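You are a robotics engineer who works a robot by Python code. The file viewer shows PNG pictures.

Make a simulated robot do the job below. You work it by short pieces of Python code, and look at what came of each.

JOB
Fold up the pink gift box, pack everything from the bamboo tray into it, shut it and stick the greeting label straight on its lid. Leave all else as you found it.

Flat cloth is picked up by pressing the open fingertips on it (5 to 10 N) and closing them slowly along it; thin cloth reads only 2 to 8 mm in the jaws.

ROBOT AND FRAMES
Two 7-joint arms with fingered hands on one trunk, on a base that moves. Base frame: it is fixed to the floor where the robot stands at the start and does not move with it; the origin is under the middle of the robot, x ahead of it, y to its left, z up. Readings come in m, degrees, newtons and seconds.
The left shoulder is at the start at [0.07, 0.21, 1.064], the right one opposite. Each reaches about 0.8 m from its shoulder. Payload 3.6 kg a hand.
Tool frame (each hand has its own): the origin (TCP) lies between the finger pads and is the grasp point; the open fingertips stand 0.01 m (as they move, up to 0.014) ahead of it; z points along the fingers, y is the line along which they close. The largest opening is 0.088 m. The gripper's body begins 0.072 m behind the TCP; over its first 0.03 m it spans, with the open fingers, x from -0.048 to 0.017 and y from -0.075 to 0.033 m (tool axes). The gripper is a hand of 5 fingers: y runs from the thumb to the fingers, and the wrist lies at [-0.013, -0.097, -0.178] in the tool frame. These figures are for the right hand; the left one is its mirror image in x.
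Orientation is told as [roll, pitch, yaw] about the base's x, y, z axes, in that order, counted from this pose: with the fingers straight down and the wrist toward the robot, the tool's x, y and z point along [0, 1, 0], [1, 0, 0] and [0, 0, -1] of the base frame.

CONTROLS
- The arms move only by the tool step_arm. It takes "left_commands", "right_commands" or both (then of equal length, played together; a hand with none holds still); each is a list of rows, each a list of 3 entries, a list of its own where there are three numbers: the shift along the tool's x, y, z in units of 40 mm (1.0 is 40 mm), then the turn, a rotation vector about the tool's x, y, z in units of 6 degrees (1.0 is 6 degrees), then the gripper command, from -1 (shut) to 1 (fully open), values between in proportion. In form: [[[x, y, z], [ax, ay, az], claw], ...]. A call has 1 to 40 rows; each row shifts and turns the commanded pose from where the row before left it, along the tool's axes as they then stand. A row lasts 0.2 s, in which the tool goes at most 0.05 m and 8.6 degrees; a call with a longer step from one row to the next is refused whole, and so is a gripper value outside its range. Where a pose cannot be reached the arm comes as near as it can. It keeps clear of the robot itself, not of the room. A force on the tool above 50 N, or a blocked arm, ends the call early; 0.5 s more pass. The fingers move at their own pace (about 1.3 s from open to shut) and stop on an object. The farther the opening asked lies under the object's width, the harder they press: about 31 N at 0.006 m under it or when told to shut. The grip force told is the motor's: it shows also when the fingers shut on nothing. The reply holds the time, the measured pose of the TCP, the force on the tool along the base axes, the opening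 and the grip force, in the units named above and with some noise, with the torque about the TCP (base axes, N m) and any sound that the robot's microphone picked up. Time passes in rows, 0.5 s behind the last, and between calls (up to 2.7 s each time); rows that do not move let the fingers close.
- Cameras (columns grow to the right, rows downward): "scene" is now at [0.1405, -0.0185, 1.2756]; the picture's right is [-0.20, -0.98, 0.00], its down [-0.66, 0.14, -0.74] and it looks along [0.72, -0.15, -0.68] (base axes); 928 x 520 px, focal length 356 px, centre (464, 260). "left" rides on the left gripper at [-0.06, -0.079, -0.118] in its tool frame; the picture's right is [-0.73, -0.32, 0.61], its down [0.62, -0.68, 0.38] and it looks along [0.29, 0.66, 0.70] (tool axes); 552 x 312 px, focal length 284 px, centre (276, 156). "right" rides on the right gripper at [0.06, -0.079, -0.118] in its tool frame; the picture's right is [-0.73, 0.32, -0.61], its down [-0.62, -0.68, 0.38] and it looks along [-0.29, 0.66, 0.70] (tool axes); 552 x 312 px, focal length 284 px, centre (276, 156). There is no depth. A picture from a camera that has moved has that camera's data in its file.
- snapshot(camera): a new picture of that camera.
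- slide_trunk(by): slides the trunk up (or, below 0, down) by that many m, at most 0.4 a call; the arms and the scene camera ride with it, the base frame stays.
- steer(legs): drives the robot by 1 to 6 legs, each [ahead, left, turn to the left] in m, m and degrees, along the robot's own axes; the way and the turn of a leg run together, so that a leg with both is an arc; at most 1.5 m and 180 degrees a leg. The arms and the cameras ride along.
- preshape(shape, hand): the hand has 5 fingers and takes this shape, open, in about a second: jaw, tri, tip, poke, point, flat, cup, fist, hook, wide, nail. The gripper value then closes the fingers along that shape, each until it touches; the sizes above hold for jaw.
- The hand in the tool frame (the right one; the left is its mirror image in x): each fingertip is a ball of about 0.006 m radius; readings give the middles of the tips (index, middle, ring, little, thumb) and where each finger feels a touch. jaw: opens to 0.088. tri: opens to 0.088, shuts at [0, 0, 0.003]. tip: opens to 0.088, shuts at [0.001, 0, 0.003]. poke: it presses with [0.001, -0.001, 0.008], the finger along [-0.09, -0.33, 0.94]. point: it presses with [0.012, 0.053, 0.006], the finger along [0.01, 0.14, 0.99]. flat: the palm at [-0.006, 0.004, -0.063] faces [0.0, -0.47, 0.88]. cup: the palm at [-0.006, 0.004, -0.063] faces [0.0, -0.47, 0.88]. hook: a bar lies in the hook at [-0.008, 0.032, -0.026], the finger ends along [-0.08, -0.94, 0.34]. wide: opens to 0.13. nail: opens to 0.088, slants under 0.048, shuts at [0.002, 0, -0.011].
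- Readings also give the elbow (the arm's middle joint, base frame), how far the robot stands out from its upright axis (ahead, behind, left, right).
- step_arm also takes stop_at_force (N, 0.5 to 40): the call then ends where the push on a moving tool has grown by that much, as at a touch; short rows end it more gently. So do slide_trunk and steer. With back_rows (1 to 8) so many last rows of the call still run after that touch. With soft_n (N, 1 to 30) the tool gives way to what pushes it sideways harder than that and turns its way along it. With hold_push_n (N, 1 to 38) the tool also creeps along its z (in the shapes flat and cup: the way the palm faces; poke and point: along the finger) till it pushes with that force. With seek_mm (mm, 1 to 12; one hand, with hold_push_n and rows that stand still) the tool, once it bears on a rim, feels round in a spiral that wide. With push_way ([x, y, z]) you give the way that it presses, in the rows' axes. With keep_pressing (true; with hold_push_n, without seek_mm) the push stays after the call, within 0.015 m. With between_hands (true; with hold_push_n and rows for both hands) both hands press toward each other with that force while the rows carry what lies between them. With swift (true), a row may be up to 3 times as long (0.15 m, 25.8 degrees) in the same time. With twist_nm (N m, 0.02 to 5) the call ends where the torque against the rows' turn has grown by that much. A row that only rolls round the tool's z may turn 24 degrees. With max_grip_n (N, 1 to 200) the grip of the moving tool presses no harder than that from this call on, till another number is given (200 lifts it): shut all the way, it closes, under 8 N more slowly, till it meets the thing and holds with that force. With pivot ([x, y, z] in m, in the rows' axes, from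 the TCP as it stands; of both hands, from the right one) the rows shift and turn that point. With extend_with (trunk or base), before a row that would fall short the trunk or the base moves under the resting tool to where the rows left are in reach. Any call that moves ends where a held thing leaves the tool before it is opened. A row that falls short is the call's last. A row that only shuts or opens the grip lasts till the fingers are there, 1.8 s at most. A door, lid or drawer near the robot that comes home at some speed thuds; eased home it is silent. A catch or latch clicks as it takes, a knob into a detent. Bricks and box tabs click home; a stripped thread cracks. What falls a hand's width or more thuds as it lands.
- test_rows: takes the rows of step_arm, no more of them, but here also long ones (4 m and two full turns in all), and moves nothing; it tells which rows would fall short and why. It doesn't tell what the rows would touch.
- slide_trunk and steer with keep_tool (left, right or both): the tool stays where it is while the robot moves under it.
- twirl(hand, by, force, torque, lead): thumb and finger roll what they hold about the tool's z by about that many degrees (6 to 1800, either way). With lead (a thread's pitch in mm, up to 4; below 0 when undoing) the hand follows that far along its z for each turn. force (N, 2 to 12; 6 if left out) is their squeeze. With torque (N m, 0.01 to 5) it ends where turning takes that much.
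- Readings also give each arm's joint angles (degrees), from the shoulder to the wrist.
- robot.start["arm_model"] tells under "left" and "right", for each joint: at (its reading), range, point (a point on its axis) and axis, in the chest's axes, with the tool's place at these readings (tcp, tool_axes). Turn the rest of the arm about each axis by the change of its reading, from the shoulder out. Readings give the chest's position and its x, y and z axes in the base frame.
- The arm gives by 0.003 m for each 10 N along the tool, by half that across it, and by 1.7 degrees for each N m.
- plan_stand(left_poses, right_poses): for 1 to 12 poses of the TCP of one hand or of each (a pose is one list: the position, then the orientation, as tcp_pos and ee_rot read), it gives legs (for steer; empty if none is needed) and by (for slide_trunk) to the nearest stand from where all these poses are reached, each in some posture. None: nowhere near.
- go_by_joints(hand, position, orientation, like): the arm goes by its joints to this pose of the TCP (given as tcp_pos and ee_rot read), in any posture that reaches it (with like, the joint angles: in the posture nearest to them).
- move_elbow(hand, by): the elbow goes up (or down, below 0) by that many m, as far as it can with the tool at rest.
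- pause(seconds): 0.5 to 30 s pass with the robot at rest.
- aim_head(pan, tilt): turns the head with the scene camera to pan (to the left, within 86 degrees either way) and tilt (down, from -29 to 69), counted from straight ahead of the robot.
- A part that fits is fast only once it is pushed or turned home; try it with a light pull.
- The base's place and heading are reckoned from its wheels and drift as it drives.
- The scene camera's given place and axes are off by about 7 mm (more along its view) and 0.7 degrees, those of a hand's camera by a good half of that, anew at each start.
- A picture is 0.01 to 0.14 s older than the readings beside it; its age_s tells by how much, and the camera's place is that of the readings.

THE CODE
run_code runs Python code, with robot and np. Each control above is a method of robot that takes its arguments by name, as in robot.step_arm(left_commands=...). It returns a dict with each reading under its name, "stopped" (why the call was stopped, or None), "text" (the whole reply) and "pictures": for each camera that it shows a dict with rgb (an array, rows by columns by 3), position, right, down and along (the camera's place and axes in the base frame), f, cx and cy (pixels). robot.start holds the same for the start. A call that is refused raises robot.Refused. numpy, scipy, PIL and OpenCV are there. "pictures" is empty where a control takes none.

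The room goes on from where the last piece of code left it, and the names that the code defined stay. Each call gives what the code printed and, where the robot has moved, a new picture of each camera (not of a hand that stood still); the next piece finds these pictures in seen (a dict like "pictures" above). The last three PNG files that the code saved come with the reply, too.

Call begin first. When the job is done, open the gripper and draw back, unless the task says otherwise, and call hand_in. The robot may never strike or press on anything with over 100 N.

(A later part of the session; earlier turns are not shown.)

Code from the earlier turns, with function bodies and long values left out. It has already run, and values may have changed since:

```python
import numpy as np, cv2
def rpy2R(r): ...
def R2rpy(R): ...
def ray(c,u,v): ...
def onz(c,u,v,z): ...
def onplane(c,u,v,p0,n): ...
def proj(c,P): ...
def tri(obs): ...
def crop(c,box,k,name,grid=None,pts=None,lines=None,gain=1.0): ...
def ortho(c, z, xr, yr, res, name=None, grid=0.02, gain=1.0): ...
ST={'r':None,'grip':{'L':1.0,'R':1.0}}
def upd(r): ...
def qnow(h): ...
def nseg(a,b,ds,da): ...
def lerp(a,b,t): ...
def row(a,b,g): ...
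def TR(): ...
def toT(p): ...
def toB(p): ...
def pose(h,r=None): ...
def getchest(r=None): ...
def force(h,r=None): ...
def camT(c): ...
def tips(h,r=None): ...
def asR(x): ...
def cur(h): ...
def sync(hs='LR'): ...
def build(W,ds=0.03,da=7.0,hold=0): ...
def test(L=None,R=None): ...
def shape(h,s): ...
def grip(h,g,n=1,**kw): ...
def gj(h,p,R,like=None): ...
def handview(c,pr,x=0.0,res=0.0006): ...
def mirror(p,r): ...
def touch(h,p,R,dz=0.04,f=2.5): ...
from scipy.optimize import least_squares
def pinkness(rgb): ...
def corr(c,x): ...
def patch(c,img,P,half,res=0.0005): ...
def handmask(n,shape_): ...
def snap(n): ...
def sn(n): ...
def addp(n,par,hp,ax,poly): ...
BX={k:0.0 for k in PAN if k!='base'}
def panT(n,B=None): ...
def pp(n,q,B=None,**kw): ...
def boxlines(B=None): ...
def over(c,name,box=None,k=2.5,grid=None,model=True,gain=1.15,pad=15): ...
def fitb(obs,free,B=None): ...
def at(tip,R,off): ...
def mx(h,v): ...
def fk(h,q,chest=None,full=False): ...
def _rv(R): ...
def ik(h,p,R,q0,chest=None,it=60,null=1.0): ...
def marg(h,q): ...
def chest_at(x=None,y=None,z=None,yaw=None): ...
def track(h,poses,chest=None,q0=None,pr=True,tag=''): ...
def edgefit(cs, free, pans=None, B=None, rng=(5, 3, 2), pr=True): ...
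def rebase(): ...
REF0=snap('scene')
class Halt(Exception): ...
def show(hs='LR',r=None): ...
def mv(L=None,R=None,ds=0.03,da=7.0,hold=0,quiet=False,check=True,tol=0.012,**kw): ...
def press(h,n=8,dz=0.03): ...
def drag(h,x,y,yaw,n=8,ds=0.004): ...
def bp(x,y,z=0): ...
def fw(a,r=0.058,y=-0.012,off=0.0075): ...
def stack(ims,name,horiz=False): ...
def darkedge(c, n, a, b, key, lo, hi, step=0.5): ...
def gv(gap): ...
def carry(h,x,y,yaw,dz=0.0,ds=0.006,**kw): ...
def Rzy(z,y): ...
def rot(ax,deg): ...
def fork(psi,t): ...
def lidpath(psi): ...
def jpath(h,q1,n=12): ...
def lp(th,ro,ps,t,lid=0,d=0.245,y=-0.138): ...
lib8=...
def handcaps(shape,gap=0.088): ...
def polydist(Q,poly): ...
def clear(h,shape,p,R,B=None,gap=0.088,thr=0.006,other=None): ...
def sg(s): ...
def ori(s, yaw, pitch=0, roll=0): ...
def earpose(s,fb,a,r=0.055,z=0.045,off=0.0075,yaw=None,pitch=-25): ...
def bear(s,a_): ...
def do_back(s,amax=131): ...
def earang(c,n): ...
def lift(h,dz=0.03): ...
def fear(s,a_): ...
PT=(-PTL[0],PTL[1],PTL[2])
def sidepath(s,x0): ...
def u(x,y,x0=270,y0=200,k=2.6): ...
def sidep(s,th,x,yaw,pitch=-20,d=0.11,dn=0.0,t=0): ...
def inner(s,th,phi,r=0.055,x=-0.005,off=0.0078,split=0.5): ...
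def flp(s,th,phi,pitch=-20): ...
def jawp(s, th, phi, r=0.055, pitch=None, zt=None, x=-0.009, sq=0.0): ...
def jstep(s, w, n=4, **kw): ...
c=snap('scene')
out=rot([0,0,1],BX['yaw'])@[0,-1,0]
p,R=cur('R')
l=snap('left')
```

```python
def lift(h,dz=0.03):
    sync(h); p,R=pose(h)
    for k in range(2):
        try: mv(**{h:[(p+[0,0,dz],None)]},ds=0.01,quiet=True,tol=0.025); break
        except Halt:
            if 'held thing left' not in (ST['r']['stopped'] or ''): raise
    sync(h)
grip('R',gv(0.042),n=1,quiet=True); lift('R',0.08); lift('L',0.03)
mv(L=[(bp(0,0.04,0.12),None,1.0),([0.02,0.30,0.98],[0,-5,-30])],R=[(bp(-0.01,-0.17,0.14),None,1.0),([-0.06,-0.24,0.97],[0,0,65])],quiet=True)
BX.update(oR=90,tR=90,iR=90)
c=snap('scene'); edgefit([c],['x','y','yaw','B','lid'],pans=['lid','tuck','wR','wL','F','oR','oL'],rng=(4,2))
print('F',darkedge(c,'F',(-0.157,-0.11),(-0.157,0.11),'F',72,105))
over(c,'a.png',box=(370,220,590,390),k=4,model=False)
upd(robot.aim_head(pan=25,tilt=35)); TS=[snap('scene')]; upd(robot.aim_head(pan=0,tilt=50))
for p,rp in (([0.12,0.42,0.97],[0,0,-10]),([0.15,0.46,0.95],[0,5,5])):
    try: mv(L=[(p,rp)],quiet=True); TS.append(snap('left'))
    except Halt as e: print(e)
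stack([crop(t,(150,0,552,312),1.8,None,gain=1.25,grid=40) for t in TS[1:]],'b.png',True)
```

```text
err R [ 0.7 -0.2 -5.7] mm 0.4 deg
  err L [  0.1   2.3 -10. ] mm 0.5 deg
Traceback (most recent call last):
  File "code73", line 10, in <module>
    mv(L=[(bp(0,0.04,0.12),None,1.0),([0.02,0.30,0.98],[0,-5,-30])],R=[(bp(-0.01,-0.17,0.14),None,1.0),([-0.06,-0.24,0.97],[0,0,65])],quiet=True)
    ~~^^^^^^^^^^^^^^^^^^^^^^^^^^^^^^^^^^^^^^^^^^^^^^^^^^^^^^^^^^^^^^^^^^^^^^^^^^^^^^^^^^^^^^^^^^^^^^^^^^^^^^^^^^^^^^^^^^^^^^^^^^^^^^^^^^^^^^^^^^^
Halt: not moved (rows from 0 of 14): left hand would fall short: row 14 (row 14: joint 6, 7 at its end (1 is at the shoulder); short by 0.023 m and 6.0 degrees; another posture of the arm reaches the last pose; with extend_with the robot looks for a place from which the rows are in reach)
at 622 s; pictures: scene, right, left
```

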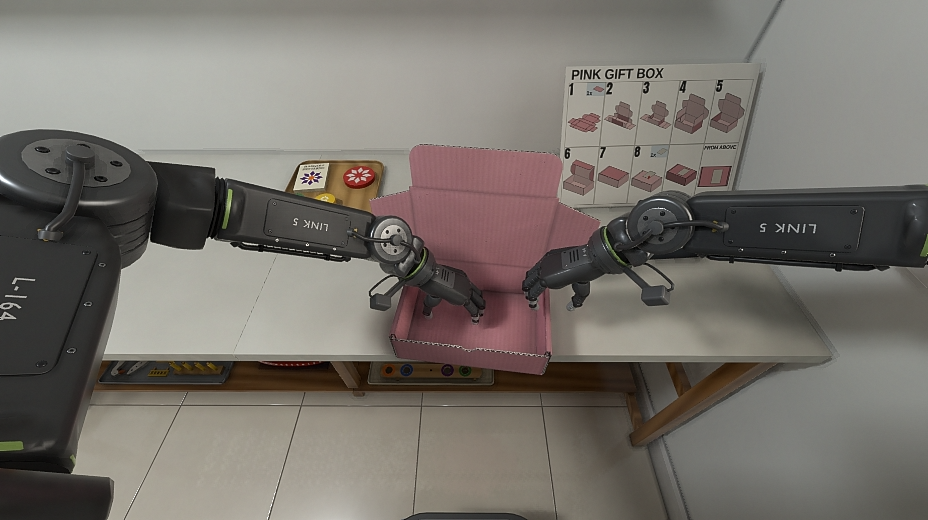

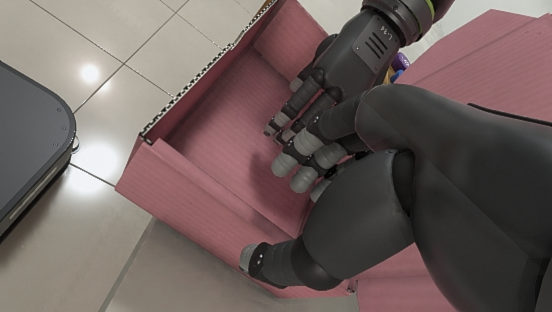

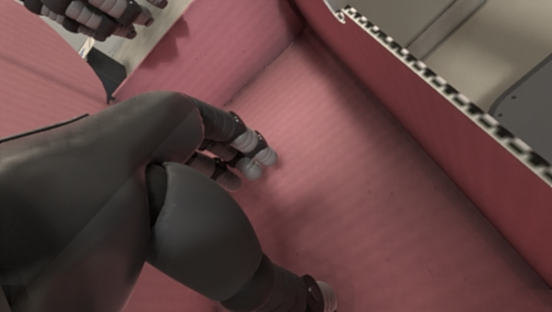

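```python
mv(L=[(bp(-0.005,0.04,0.12),None,1.0),(bp(-0.02,0.22,0.16),None),([-0.05,0.30,1.0],[0,-10,-70])],R=[(bp(-0.01,-0.13,0.13),None,1.0),(bp(-0.02,-0.2,0.16),None),([-0.07,-0.24,1.0],[0,-10,65])])
for h in 'LR':
    q=qnow(h); q1=q.copy(); q1[4]+=180;q1[5]*=-1;q1[6]-=180
    q1,e=ik(h,*pose(h),q1,null=0); print(h,q,np.round(q1),e)
    print(np.round([fk(h,q+(q1-q)*t)[0] for t in np.linspace(0,1,7)],3))
```

```text
L p [-0.0519  0.2992  1.0013] rpy [  0.4  -9.9 -69.8] F [-0.2 -0.3 -0.5] gap 0.0853 gf 0.0 q [ 120   81 -123  108  -49   54  121] elb [-0.36  0.52  1.18]
R p [-0.0716 -0.2387  1.    ] rpy [-0.2 -9.8 65.2] F [ 0.9 -0.2 -0.1] gap 0.0813 gf 0.1 q [ 121   83 -124  119  -58   47  137] elb [-0.37 -0.5   1.18]
L [ 119.9   81.3 -123.1  108.2  -48.6   54.4  121.4] [ 119.   81. -123.  107.  132.  -54.  -59.] 5.402188763369744e-05
[[-0.055  0.299  1.004]
 [-0.003  0.259  1.075]
 [ 0.055  0.282  1.123]
 [ 0.09   0.334  1.112]
 [ 0.079  0.365  1.057]
 [ 0.024  0.349  1.006]
 [-0.052  0.299  1.001]]
R [ 121.2   82.6 -123.8  118.8  -57.9   47.1  136.6] [ 121.   82. -124.  118.  122.  -46.  -44.] 4.323060168835183e-05
[[-0.074 -0.239  1.004]
 [-0.043 -0.194  1.067]
 [ 0.005 -0.201  1.114]
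 [ 0.044 -0.24   1.113]
 [ 0.045 -0.272  1.068]
 [ 0.001 -0.271  1.016]
 [-0.072 -0.239  1.   ]]
at 626 s; pictures: scene, right, left
```

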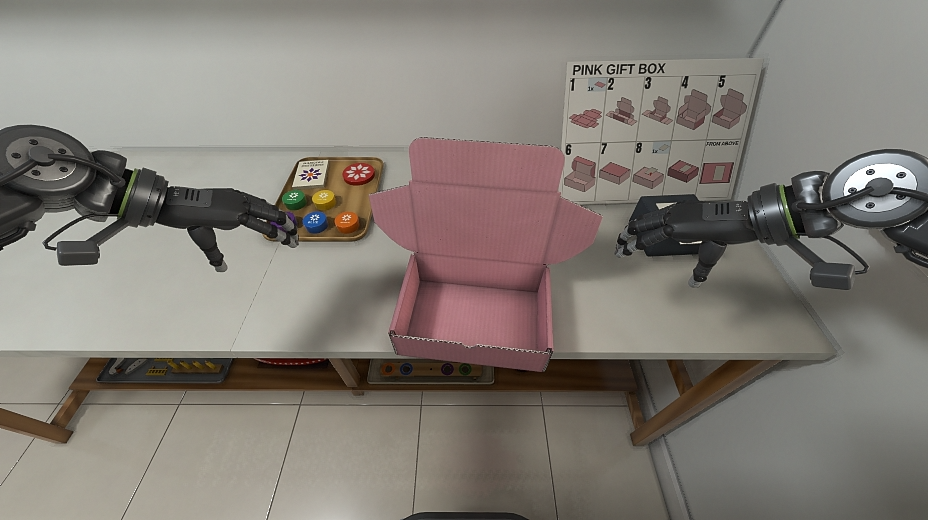

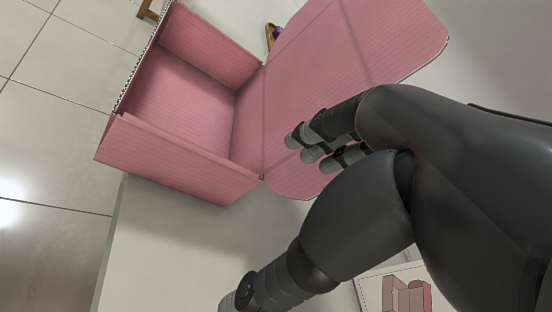

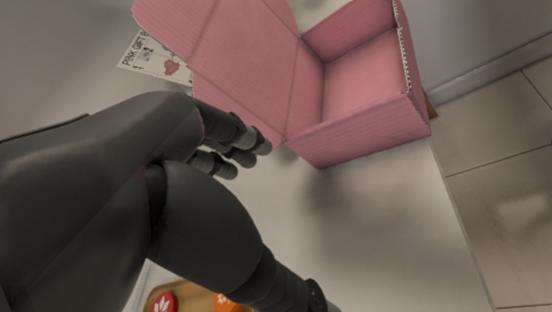

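```python
def unflip(h,go=True):
    q=qnow(h); q1=q.copy(); q1[4]+=180;q1[5]*=-1;q1[6]-=180
    q1,e=ik(h,*pose(h),q1,null=0)
    P=[fk(h,q+(q1-q)*t) for t in np.linspace(0,1,13)]
    cl=[clear(h,'jaw',*w,thr=0.05) for w in P]; print(h,np.round(q1),[x for x in cl if x], np.round(np.min([w[0] for w in P],0),2),np.round(np.max([w[0] for w in P],0),2))
    if any(cl): raise Halt('near')
    if go: gj(h,*pose(h),like=q1)
BX.update(oR=90,tR=90,iR=90)
unflip('L')
mv(R=[([-0.09,-0.31,1.02],[0,-8,50])])
unflip('R')
```

```text
L [ 119.   81. -123.  107.  132.  -54.  -59.] [] [-0.06  0.26  1.  ] [0.09 0.37 1.13]
L p [-0.0517  0.2992  1.0012] rpy [  0.2  -9.9 -69.9] F [-0.3  0.3 -1. ] gap 0.0853 gf 0.1 q [ 114   82 -117  108  131  -55  -58] elb [-0.36  0.52  1.18]
R p [-0.0919 -0.3092  1.0219] rpy [ 0.2 -8.2 49.7] F [-0.1 -0.8  0.4] gap 0.0813 gf 0.1 q [ 123   97 -117  122  -69   57  151] elb [-0.44 -0.51  1.14]
R [ 123.   96. -117.  121.  111.  -56.  -30.] [] [-0.09 -0.36  1.02] [ 0.03 -0.25  1.18]
R p [-0.0932 -0.3075  1.0221] rpy [ 0.3 -7.9 49.7] F [ 0.2  0.2 -0.3] gap 0.0813 gf 0.0 q [ 116   97 -110  122  111  -56  -30] elb [-0.43 -0.51  1.15]
at 637 s; pictures: scene, right
```

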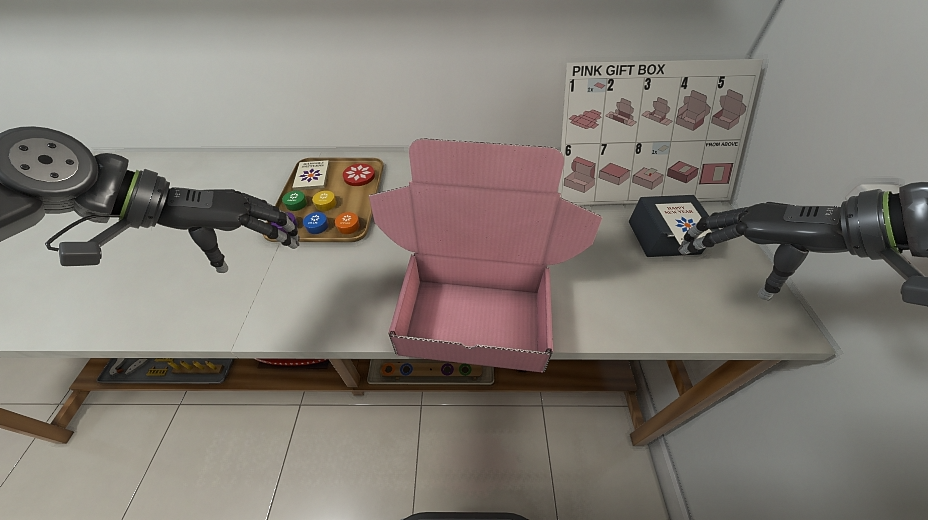

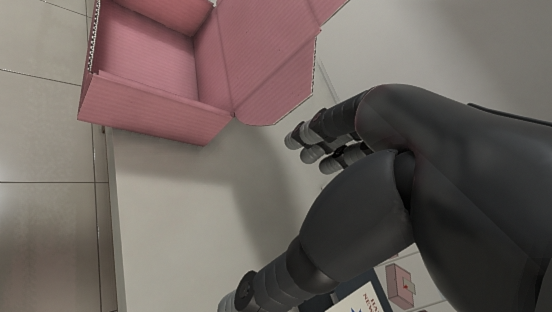

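```python
c=snap('scene'); edgefit([c],['x','y','yaw','B','lid'],pans=['lid','tuck','wR','wL','F','oR','oL'],rng=(4,2))
print('F',darkedge(c,'F',(-0.157,-0.11),(-0.157,0.11),'F',72,105))
over(c,'a.png',box=(370,220,590,390),k=3.5,model=False)
upd(robot.aim_head(pan=25,tilt=35)); TS=[snap('scene')]; upd(robot.aim_head(pan=0,tilt=50))
for p,rp in (([0.10,0.42,1.0],[0,0,-5]),([0.15,0.48,0.97],[0,0,-5])):
    try: mv(L=[(p,rp)],quiet=True); TS.append(snap('left'))
    except Halt as e: print(e)
stack([crop(t,(200,0,552,250),2.2,None,gain=1.25,grid=40) for t in TS[1:]],'b.png',True)
```

```text
{'x': -0.0435, 'y': 0.0007, 'yaw': -6.6, 'B': 86.0, 'lid': 1.0} n 147 med 0.5
F (87.3, 0.4)
at 646 s; pictures: scene, left, a.png, b.png
```

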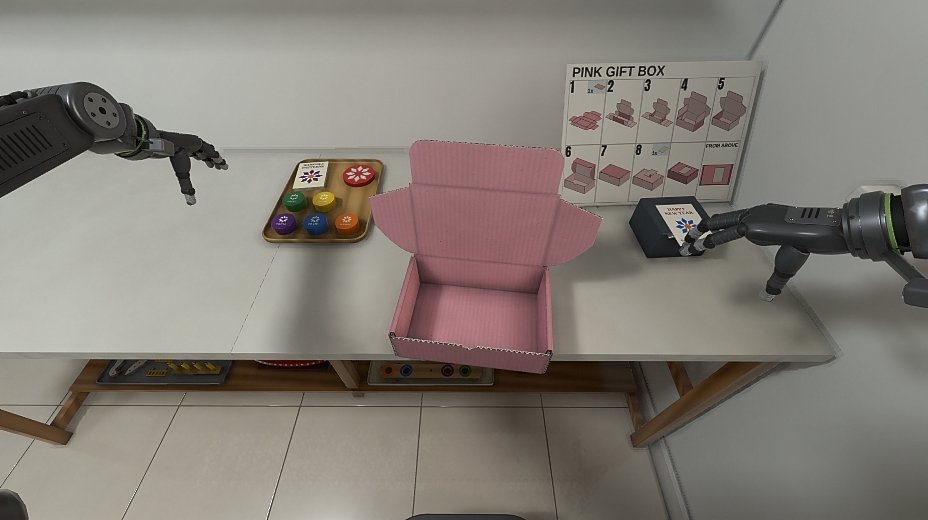

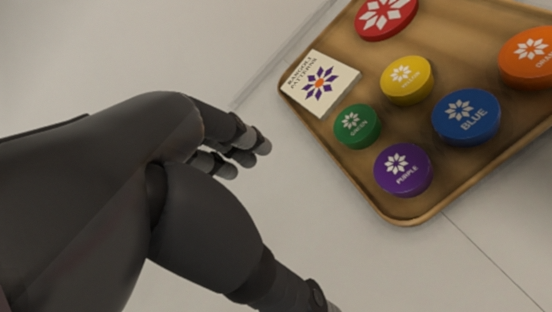

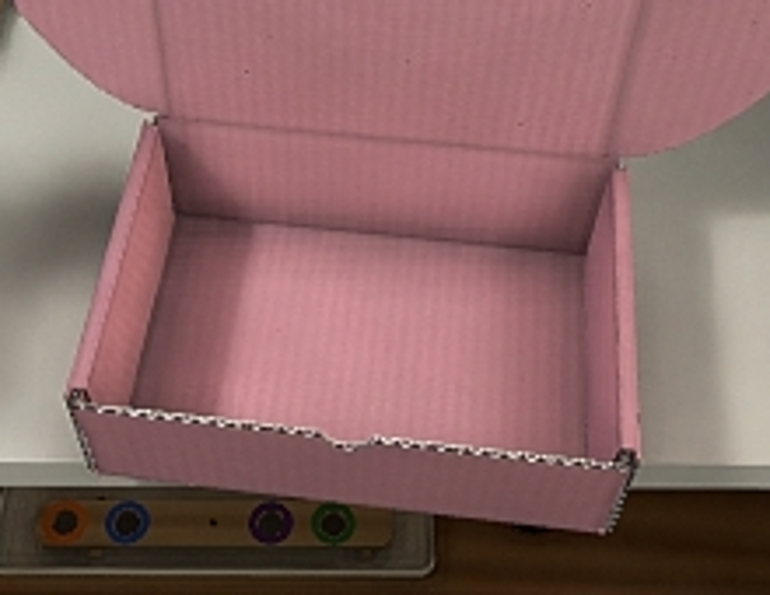

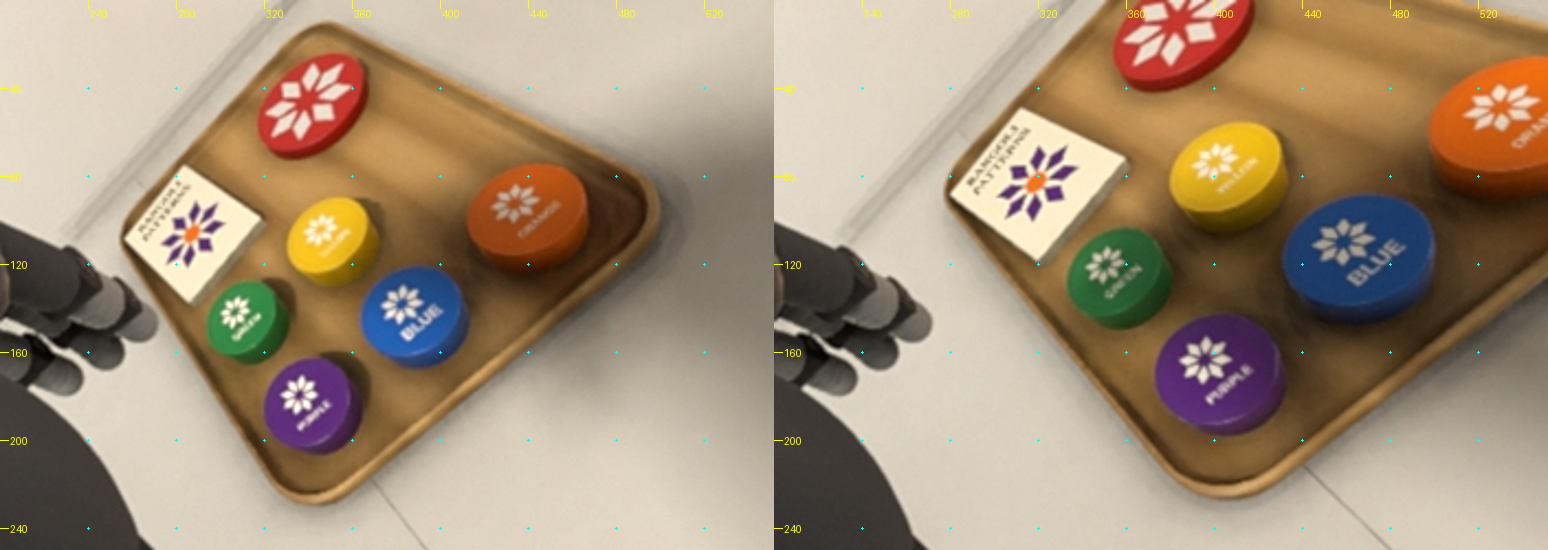

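```python
def cen(c,uv,rad,fn):
    u0,v0=int(uv[0]),int(uv[1]); P=c['rgb'][v0-rad:v0+rad+1,u0-rad:u0+rad+1].astype(float); w=fn(P); yy,xx=np.mgrid[-rad:rad+1,-rad:rad+1]; w=w*(np.hypot(xx,yy)<=rad)
    return (u0+0.5+(w*xx).sum()/w.sum(),v0+0.5+(w*yy).sum()/w.sum())
A,Bc,S=TS[1],TS[2],TS[0]; S1=sn('scene')
f1=lambda x,y:(200+x/2.2,y/2.2); f2=lambda x,y:(200+(x-774)/2.2,y/2.2)
for n,a_,b_,s_ in (('purple',f1(301,394),f2(1205,360),(283,219.5)),('blue',f1(403,302),f2(1344,241),(316,219)),('green',f1(235,311),f2(1105,263),(295,197.5)),('book',f1(191,233),f2(1036,184),(311.5,176)),('orange',f1(516,202),f2(1502,106),(347.5,218.5))):
    print(n,tri([(A,*a_),(Bc,*b_),(S1,*s_)]))
stack([ortho(A,0.829,(0.14,0.47),(0.22,0.52),0.0005,None,grid=0.02,gain=1.2),ortho(S,0.829,(0.14,0.47),(0.22,0.52),0.0005,None,grid=0.02,gain=1.2)],'a.png',True)
```

```text
purple (array([0.2011, 0.4171, 0.829 ]), [array([-0.2,  0.5]), array([0.4, 0.6]), array([ 0.3, -0.4])])
blue (array([0.2035, 0.3469, 0.8267]), [array([-0. , -0.1]), array([-0.2, -0.5]), array([-0.1,  0.2])])
green (array([0.2794, 0.4171, 0.8254]), [array([ 0.7, -0.3]), array([-0.4,  0.7]), array([-0.1, -0.3])])
book (array([0.377 , 0.4101, 0.8121]), [array([ 0.6, -0. ]), array([-0.9, -0.6]), array([-0.1,  0.3])])
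orange (array([0.2035, 0.2775, 0.8272]), [array([-0.2, -0.7]), array([-0.4, -0.8]), array([-0.3,  0.6])])
at 646 s; pictures: a.png
```

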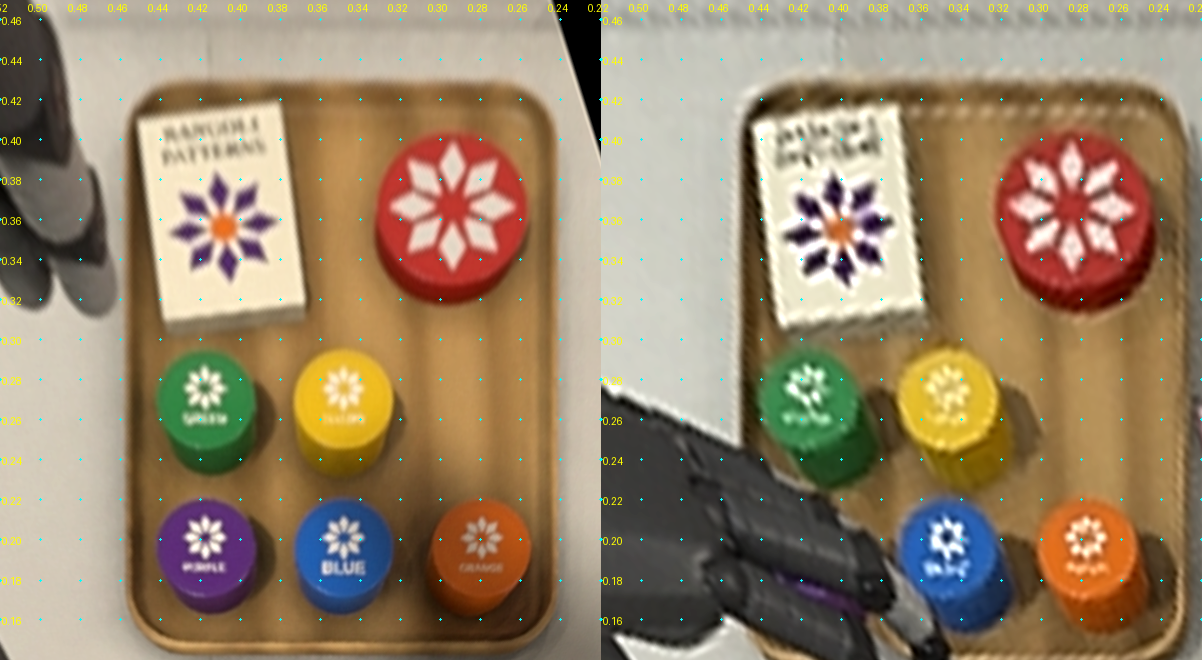

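```python
mv(L=[([-0.02,0.36,1.0],[0,-5,-40])],quiet=True)
upd(robot.aim_head(pan=10,tilt=69)); D=snap('scene'); upd(robot.aim_head(pan=0,tilt=50))
crop(D,(100,150,800,520),1.8,'a.png',grid=40,gain=1.3)
print(D['position'],getchest()[0])
print('leg foot',onz(REF0,362,400,0),'right leg',onz(REF0,634,447,0),'left leg',onz(REF0,78,445,0))
for z in (0.1,0.2,0.3): print(z,onz(REF0,450,393,z))
```

```text
[-0.3943  0.0281  1.3516] [-0.5005  0.0094  1.167 ]
leg foot [ 0.1059  0.4197 -0.    ] right leg [-0.062  -0.5914  0.    ] left leg [-0.0616  1.4075  0.    ]
0.1 [0.0898 0.071  0.1   ]
0.2 [0.0443 0.0669 0.2   ]
0.3 [-0.0012  0.0628  0.3   ]
at 653 s; pictures: scene, left, a.png
```

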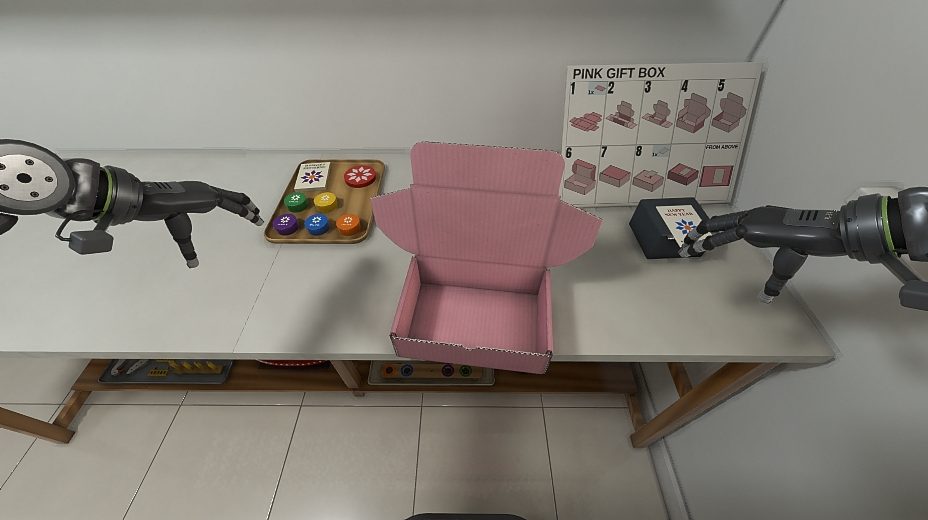

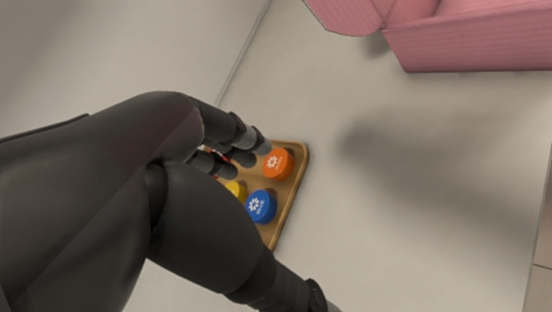

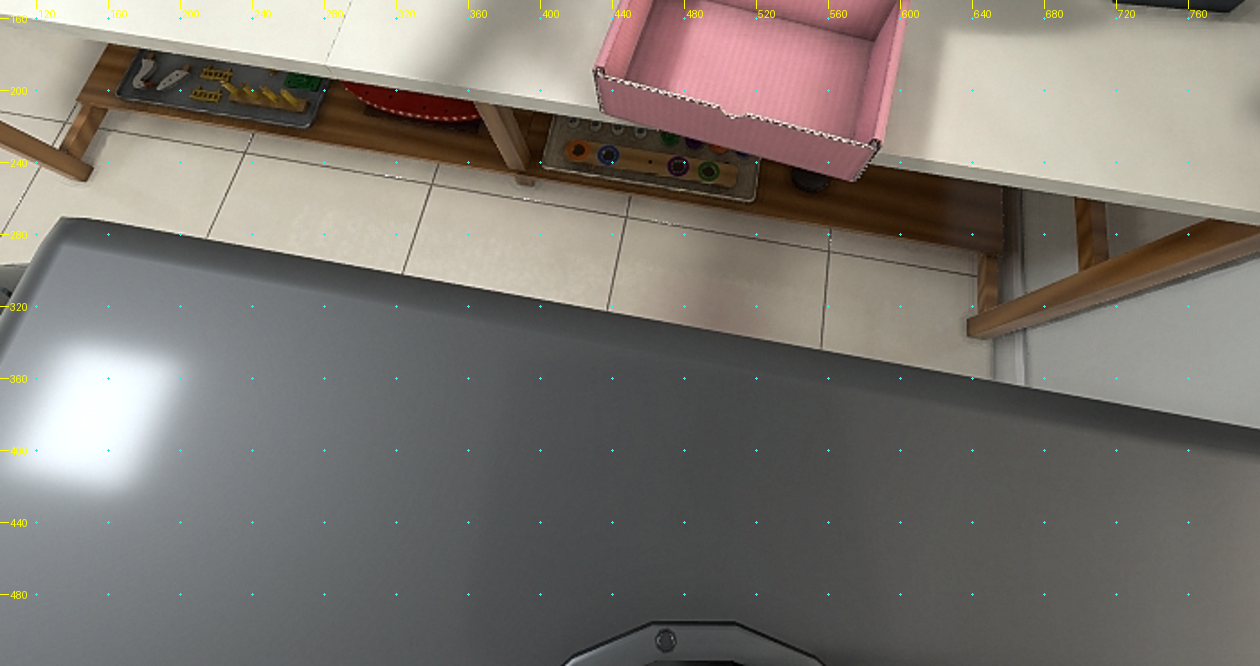

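```python
sync(); BX.update(x=-0.0435,y=0.0007,yaw=-6.6)
gl=bp(-0.008,0.120,0.05); gr=bp(-0.008,-0.120,0.05)
WL=[(bp(-0.02,0.2,0.15),ori('L',85),gv(0.045)),(gl+[0,0,0.065],ori('L',90)),(gl,None)]
WR=[(bp(-0.02,-0.2,0.15),ori('R',85),gv(0.045)),(gr+[0,0,0.065],ori('R',90)),(gr,None)]
for w in WL[:2]: print(clear('L','jaw',w[0],w[1],gap=0.045,thr=0.012))
mv(L=WL[:2],R=WR[:2],quiet=True); sync(); mv(L=WL[2:],R=WR[2:],ds=0.012,hold=1)
mv(L=[(None,None,-1)],R=[(None,None,-1)],hold=5,max_grip_n=8)
sync()
def carry2(x,y,yaw,dz=0.0,ds=0.006,**kw):
    Rz=rot([0,0,1],yaw-BX['yaw']); W={}
    for h in 'LR':
        p,R=cur(h); W[h]=[(Rz@(p-[BX['x'],BX['y'],0])+[x,y,dz],Rz@R)]
    r=mv(**W,ds=ds,da=1.0,hold=2,**kw); BX.update(x=x,y=y,yaw=yaw); return r
carry2(0.045,0.0,0.0)
mv(L=[(None,None,gv(0.045))],R=[(None,None,gv(0.045))],hold=3,max_grip_n=200,quiet=True); sync()
mv(L=[(pose('L')[0]+[0,0,0.065],None),(bp(-0.06,0.24,0.17),[0,-5,-60])],R=[(pose('R')[0]+[0,0,0.065],None),(bp(-0.08,-0.24,0.19),[0,-10,55])],ds=0.02,quiet=True)
c=snap('scene'); edgefit([c],['x','y','yaw','B','lid'],pans=['lid','tuck','wR','wL','F','oR','oL'],rng=(5,3,2))
```

```text
L p [-0.0366  0.1199  0.853 ] rpy [ -0.1   0.1 -96.9] F [-1.   0.5  0.6] gap 0.0457 gf 0.1 q [  89   44 -114   98  122  -43  -64] elb [-0.19  0.41  1.15]
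R p [-0.0659 -0.1175  0.8519] rpy [-0.1 -0.2 83.6] F [ 0.1 -0.2 -0.5] gap 0.0444 gf 0.0 q [  92   52 -120  110  109  -32  -43] elb [-0.22 -0.42  1.17]
L p [-0.0367  0.1183  0.8532] rpy [ -0.1   0.1 -97. ] Fm [ 0.  -2.   0.4] gap 0.0009 gf 8.3 q [  89   44 -114   98  122  -43  -64] elb [-0.19  0.41  1.15]
R p [-0.066  -0.1175  0.8527] rpy [-0.1 -0.2 83.7] Fm [0.2 1.9 0.2] gap 0.0041 gf 8.0 q [  92   52 -120  110  109  -32  -43] elb [-0.22 -0.42  1.16]
  | left_touch: [[-0.0057, 0.0023, 0.0053], [0.0089, 0.0026, 0.0033], [0.0238, 0.0036, 0.0013], [0.0348, 0.0027, -0.0101], [0.0, -0.0066, 0.0028]]
  | right_touch: [[0.0052, 0.004, 0.0039], [-0.0085, 0.0037, 0.003], [-0.0231, 0.0039, 0.0001], [-0.036, 0.0039, -0.0104], [-0.0001, -0.005, 0.0024]]
  err L [ 0.9 -2.5  1.7] mm 0.1 deg
L p [0.0385 0.1189 0.8521] rpy [  0.   -0.1 -90.4] Fm [-0.6 -4.1  0.9] gap 0.0011 gf 8.4 q [  85   36 -108   79  127  -48  -68] elb [-0.17  0.38  1.14]
R p [ 0.0363 -0.1183  0.8515] rpy [ 0.  -0.4 90. ] Fm [-0.1  4.3  1.3] gap 0.0041 gf 8.0 q [  84   39 -106   79  126  -49  -70] elb [-0.18 -0.37  1.13]
  | left_touch: [[-0.0057, 0.0032, 0.0039], [0.0094, 0.0022, 0.0026], [0.0227, 0.003, 0.0009], [0.0346, 0.0028, -0.0102], [-0.0013, -0.0061, 0.0033]]
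  | right_touch: [[0.005, 0.0034, 0.0033], [-0.0095, 0.0039, 0.0028], [-0.0233, 0.0044, -0.0004], [-0.0363, 0.0044, -0.0103], [-0.0002, -0.0043, 0.0022]]
{'x': 0.0459, 'y': 0.002, 'yaw': -0.1, 'B': 86.8, 'lid': 0.1} n 175 med 0.37
at 672 s; pictures: scene, right, left
```

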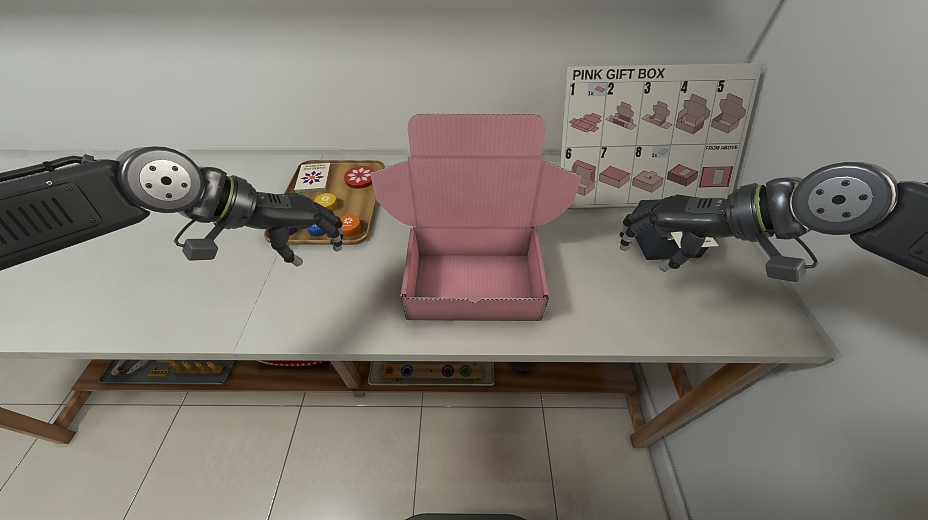

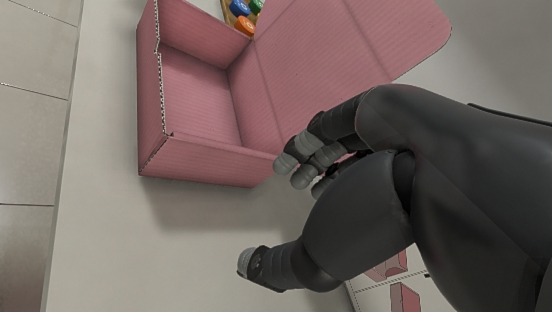

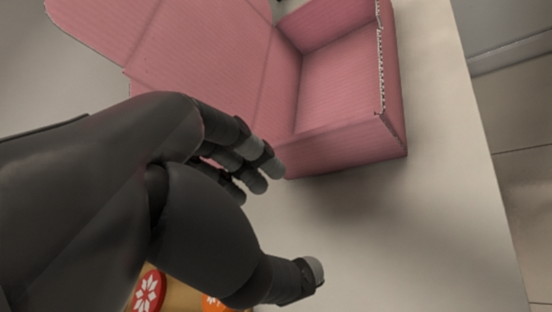

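```python
mv(L=[([-0.03,0.30,1.0],[0,-5,-35])],R=[([-0.03,-0.28,0.98],[0,-10,50])],quiet=True)
r=upd(robot.steer(legs=[[0.165,0.10,0]],keep_tool='right')); sync(); show(); print(getchest()[0],r['stands out'])
upd(robot.aim_head(pan=5,tilt=50))
c=snap('scene'); b0=dict(BX); edgefit([c],['x','y','yaw'],pans=['lid','tuck','wR','wL','F','oR','oL'],rng=(7,4,2))
shape('L','tri')
ortho(c,0.827,(0.14,0.47),(0.22,0.52),0.0005,'a.png',grid=0.02,gain=1.2)
```

```text
err R [-1.5 -2.7 -0.1] mm 0.4 deg
L p [0.1356 0.4014 1.0004] rpy [ -0.4  -4.9 -35. ] F [ 0.3  0.5 -0.5] gap 0.0449 gf 0.0 q [ 110   83 -112  119   91  -45    1] elb [-0.2   0.62  1.18]
R p [-0.0275 -0.2815  0.9804] rpy [-0.3 -9.7 50.1] F [ 0.1  0.6 -0.1] gap 0.0433 gf 0.2 q [ 101  121 -103  124  120  -60  -56] elb [-0.4  -0.38  1.14]
[-0.3343  0.1106  1.1728] [0.529, 0.267, 0.578, 0.562]
{'x': 0.0473, 'y': 0.002, 'yaw': 0.0} n 174 med 0.33
at 681 s; pictures: scene, right, left, a.png
```

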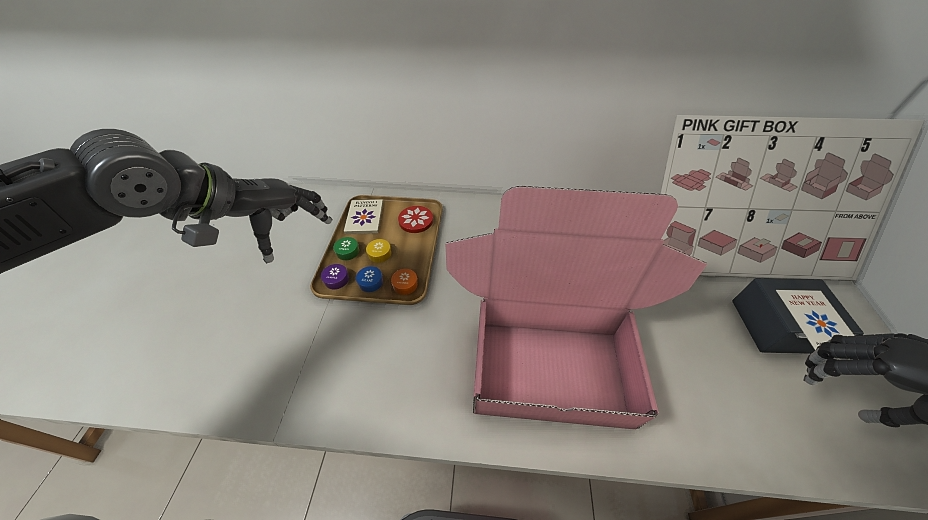

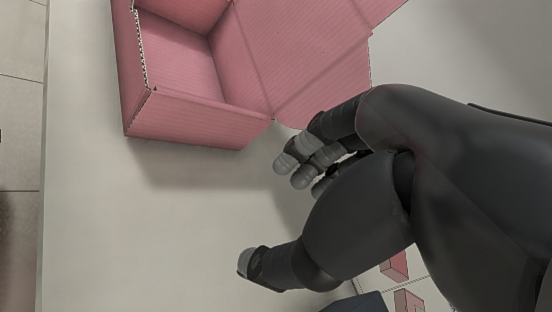

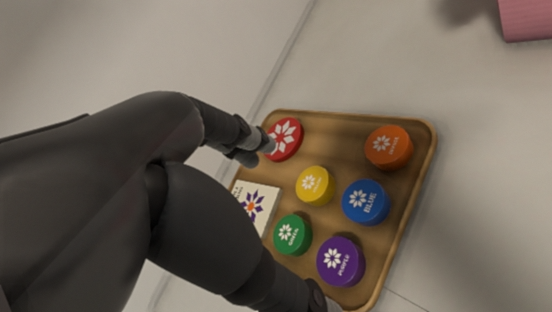

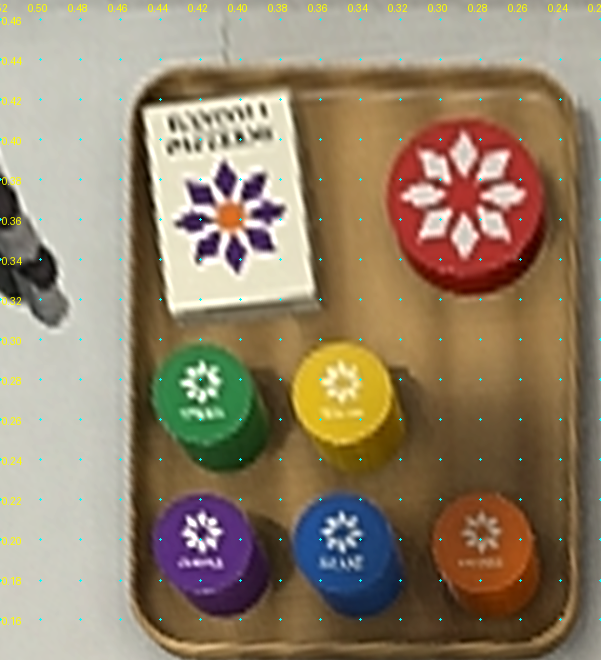

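```python
def tinpos(c,g,ztop=0.827,r=0.025):
    # centre of the white flower-free top circle by fitting the far half of the colour outline
    o=np.array(ortho(c,ztop,(g[0]-0.04,g[0]+0.04),(g[1]-0.04,g[1]+0.04),0.00025,None,grid=None)).astype(float)
    ch=o/(o.sum(-1,keepdims=True)+10); yy,xx=np.mgrid[:o.shape[0],:o.shape[1]]; rr=np.hypot(yy-160,xx-160)*0.00025
    ref=np.median(ch[(rr>0.018)&(rr<0.021)],0); d=np.linalg.norm(ch-ref,axis=-1).astype(np.float32)
    aw=np.array(g[:2])-c['position'][:2]; a0=np.arctan2(aw[1],aw[0]); P=[]
    for a_ in a0+np.radians(np.arange(-85,86,5)):
        t=np.arange(0.019,0.033,0.0002); v=cv2.remap(d,(160-t*np.sin(a_)/0.00025).astype(np.float32)[None],(160-t*np.cos(a_)/0.00025).astype(np.float32)[None],cv2.INTER_LINEAR)[0]
        i=np.argmax(v>0.5*(v[-10:].mean()+v[:5].mean())); P.append([t[i]*np.cos(a_),t[i]*np.sin(a_)])
    P=np.array(P); s=least_squares(lambda x:np.hypot(*(P-x[:2]).T)-x[2],[0,0,r],loss='cauchy',f_scale=0.0004)
    return np.r_[np.array(g[:2])+s.x[:2],s.x[2]]
TIN={'orange':(0.198,0.279),'blue':(0.198,0.349),'purple':(0.198,0.4185),'yellow':(0.274,0.349),'green':(0.273,0.4185)}
l=sn('left'); c=sn('scene')
for n,g in TIN.items():
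    a_,b_=tinpos(l,g),tinpos(c,g); print(n,a_,b_); TIN[n]=tuple((a_[:2]+b_[:2])/2)
PL={'orange':(0.026,-0.062,55),'blue':(0.026,0.0,55),'purple':(0.026,0.062,55),'yellow':(-0.024,-0.035,88),'green':(-0.024,0.035,88)}
for n,(x,y,yw) in PL.items():
    print(n,[clear('L','jaw',bp(x,y,z),ori('L',yw),gap=0.06,thr=0.008) for z in (0.016,0.06,0.12)])
    track('L',[([*TIN[n],0.818],[0,0,-35]),([*TIN[n],0.93],[0,0,-35]),([0.05,0.27,0.93],ori('L',yw)),(bp(x,y,0.125),ori('L',yw)),(bp(x,y,0.016),ori('L',yw))],q0=qnow('L'))
def pick(n,yaw=-35,op=0.063,z=0.818,gN=8):
    x,y=TIN[n]
    mv(L=[([x,y,0.92],[0,0,yaw],gv(op))],quiet=True); sync('L')
    mv(L=[([x,y,0.85],[0,0,yaw])],ds=0.02,quiet=True); sync('L')
    r=mv(L=[([x,y,z],[0,0,yaw])],ds=0.004,stop_at_force=3,quiet=True)
    if r['stopped']: show('L'); raise Halt('touched on the way down')
    r=mv(L=[(None,None,-1)],hold=4,max_grip_n=gN)
    if not 0.043<r['left_finger_gap']<0.054: raise Halt('bad grip')
    mv(L=[([x,y,z+0.02],None)],ds=0.006,quiet=True); r=mv(L=[([x,y,0.93],None)],ds=0.02,hold=2)
pick('orange')
```

```text
orange [0.1988 0.2814 0.0249] [0.1988 0.2772 0.0254]
blue [0.1983 0.3511 0.0253] [0.1981 0.3489 0.0251]
purple [0.1981 0.4202 0.0254] [0.1974 0.419  0.0256]
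yellow [0.2743 0.3514 0.0245] [0.2748 0.3492 0.0233]
green [0.2735 0.4207 0.0245] [0.2725 0.4193 0.025 ]
orange ['little/B:-5 middle/base:5 ring/B:5 index/base:6 thumb/base:6 little/lid:7', 'little/lid:-2 little/B:-1 ring/lid:8', 'little/lid:1']
 L score 9 ['29/j3', '31/j3', '9/j4', '26/j2', '24/j2'] q0 [  86   48 -118   99   56  -27   39] elb [-0.04  0.53  1.14] [0.03 0.3  1.1 ]
blue ['little/B:-5 middle/base:5 ring/B:5 index/base:6 thumb/base:6 little/lid:7', 'little/lid:-2 little/B:-1 ring/lid:8', 'little/lid:1']
 L score 9 ['28/j3', '33/j3', '9/j4', '28/j6', '34/j6'] q0 [  87   56 -119   97   72  -23   17] elb [-0.08  0.56  1.15] [0.03 0.36 1.1 ]
purple ['little/B:-5 middle/base:5 ring/B:5 index/base:6 thumb/base:6 little/lid:7', 'little/lid:-2 little/B:-1 ring/lid:8', 'little/lid:1']
 L score 9 ['28/j3', '33/j3', '9/j4', '24/j4', '32/j4'] q0 [  87   63 -119   91   97  -21  -13] elb [-0.1   0.58  1.15] [0.01 0.42 1.1 ]
yellow ['middle/base:5 index/base:6 thumb/base:6', '', '']
 L score 21 ['32/j3', '34/j3', '21/j4', '33/j2', '30/j2'] q0 [  84   45 -115   75  101  -24  -11] elb [-0.03  0.52  1.14] [0.03 0.33 1.11]
green ['middle/base:5 index/base:6 thumb/base:6', '', '']
 L score 21 ['36/j3', '35/j3', '21/j4', '26/j4', '32/j3'] q0 [  81   50 -111   69  116  -28  -33] elb [-0.05  0.54  1.13] [0.03 0.4  1.12]
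L p [0.1993 0.2794 0.8169] rpy [  0.    0.1 -35.3] Fm [ 0.  -0.1 -0.2] gap 0.041 gf 8.1 q [  86   49 -116  101   58  -29   36] elb [-0.05  0.54  1.14]
  | left_touch: [[-0.0065, 0.0225, 0.0019], [0.0065, 0.0211, 0.0016], -, -, [-0.001, -0.0252, 0.0019]]
Traceback (most recent call last):
  File "code81", line 30, in <module>
    pick('orange')
    ~~~~^^^^^^^^^^
  File "code81", line 28, in pick
    if not 0.043<r['left_finger_gap']<0.054: raise Halt('bad grip')
                                             ^^^^^^^^^^^^^^^^^^^^^^
Halt: bad grip
at 689 s; pictures: scene, left
```

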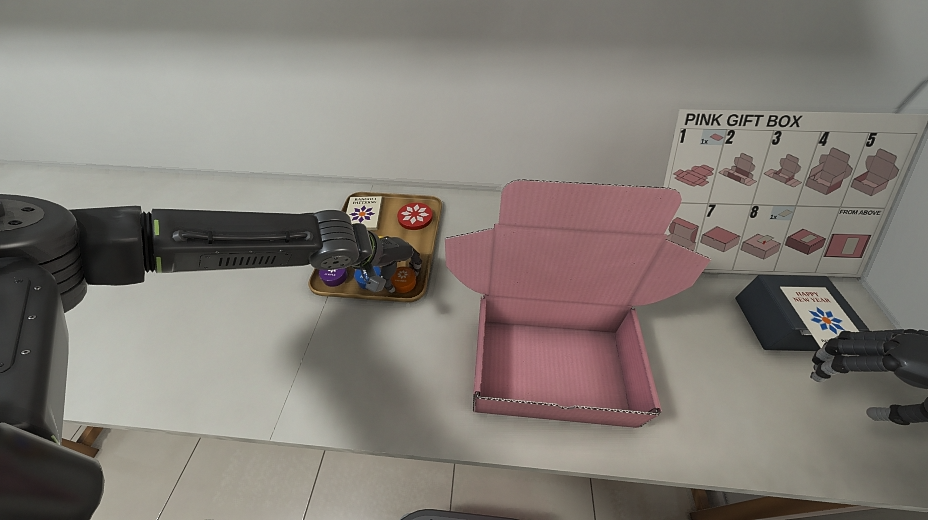

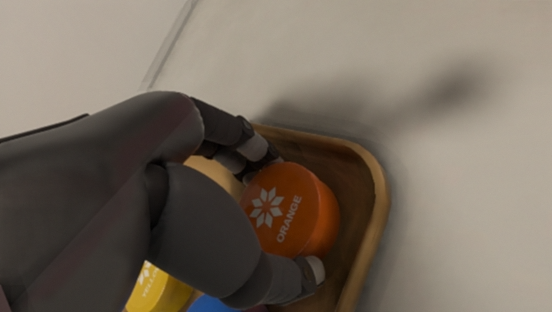

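```python
lib8b=lib8.replace("if shape in('jaw','wide','tip'):","if shape in('jaw','wide','tip','tri'):").replace("if shape=='tip' and i>0: curled(i); continue","if (shape=='tip' and i>0) or (shape=='tri' and i>1): curled(i); continue")
_PT=PT; exec(lib8b); PT=_PT
print(ST['r']['left_fingertips'])
PL={'orange':(0.024,-0.062,60),'blue':(0.024,0.0,58),'purple':(0.024,0.062,58),'yellow':(-0.025,-0.035,88),'green':(-0.025,0.035,88)}
for n,(x,y,yw) in PL.items(): print(n,[clear('L','tri',bp(x,y,z),ori('L',yw),gap=0.058,thr=0.006) for z in (0.016,0.06,0.12)])
def up(n):
    p,R=cur('L'); mv(L=[(p+[0,0,0.02],None)],ds=0.006,quiet=True); return mv(L=[([p[0],p[1],0.93],None)],ds=0.02,hold=2,quiet=True)
def place(n,op=0.056):
    x,y,yw=PL[n]; R=ori('L',yw)
    mv(L=[([0.11,0.30,0.93],[0,0,-45]),([0.04,0.22,0.93],R),(bp(-0.005,y,0.125),R),(bp(x,y,0.11),R)],ds=0.025,quiet=True); sync('L')
    r=mv(L=[(bp(x,y,0.04),R)],ds=0.005,stop_at_force=3,quiet=True)
    if r['stopped']: show('L'); raise Halt('touched early')
    sync('L'); r=mv(L=[(bp(x,y,0.006),R)],ds=0.002,stop_at_force=2)
    if not r['stopped'] or pose('L')[0][2]>0.821: raise Halt('no floor')
    sync('L'); p,R=pose('L'); mv(L=[(p+[0,0,0.0005],None)],quiet=True)
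    mv(L=[(None,None,gv(op))],hold=3,quiet=True); sync('L')
    p,R=pose('L'); mv(L=[(p+[0,0,0.03],None)],ds=0.006,quiet=True); mv(L=[(p+[0,0,0.10],None),(bp(-0.005,0.12,0.13),None),([0.04,0.24,0.94],[0,0,-55])],ds=0.025,quiet=True)
up('orange'); place('orange')
```

```text
[[-0.007, 0.0247, 0.0027], [0.0069, 0.025, 0.0024], [0.0218, -0.006, -0.052], [0.0296, -0.0061, -0.0573], [0.0004, -0.0294, 0.0025]]
orange ['middle/base:5 thumb/base:6', '', '']
blue ['middle/base:5 thumb/base:6', '', '']
purple ['middle/base:5 thumb/base:6', '', '']
yellow ['middle/base:5 thumb/base:6', '', '']
green ['middle/base:5 thumb/base:6', '', '']
L p [ 0.0716 -0.0582  0.8145] rpy [  0.2  -0.2 -59.7] F [-0.1 -0.4 -0.4] gap 0.0405 gf 7.8 q [  78    3 -110   95   44  -45   54] elb [0.04 0.31 1.09]
  | left_touch: [[-0.0064, 0.0218, 0.0026], [0.0058, 0.0212, 0.0033], -, -, [-0.0013, -0.0244, 0.002]]
  | stopped in row 17 (left hand): the force on the tool changed by as much as was asked; the commanded pose now lies on the row's line, as far along as the tool got
at 711 s; pictures: scene, left
```

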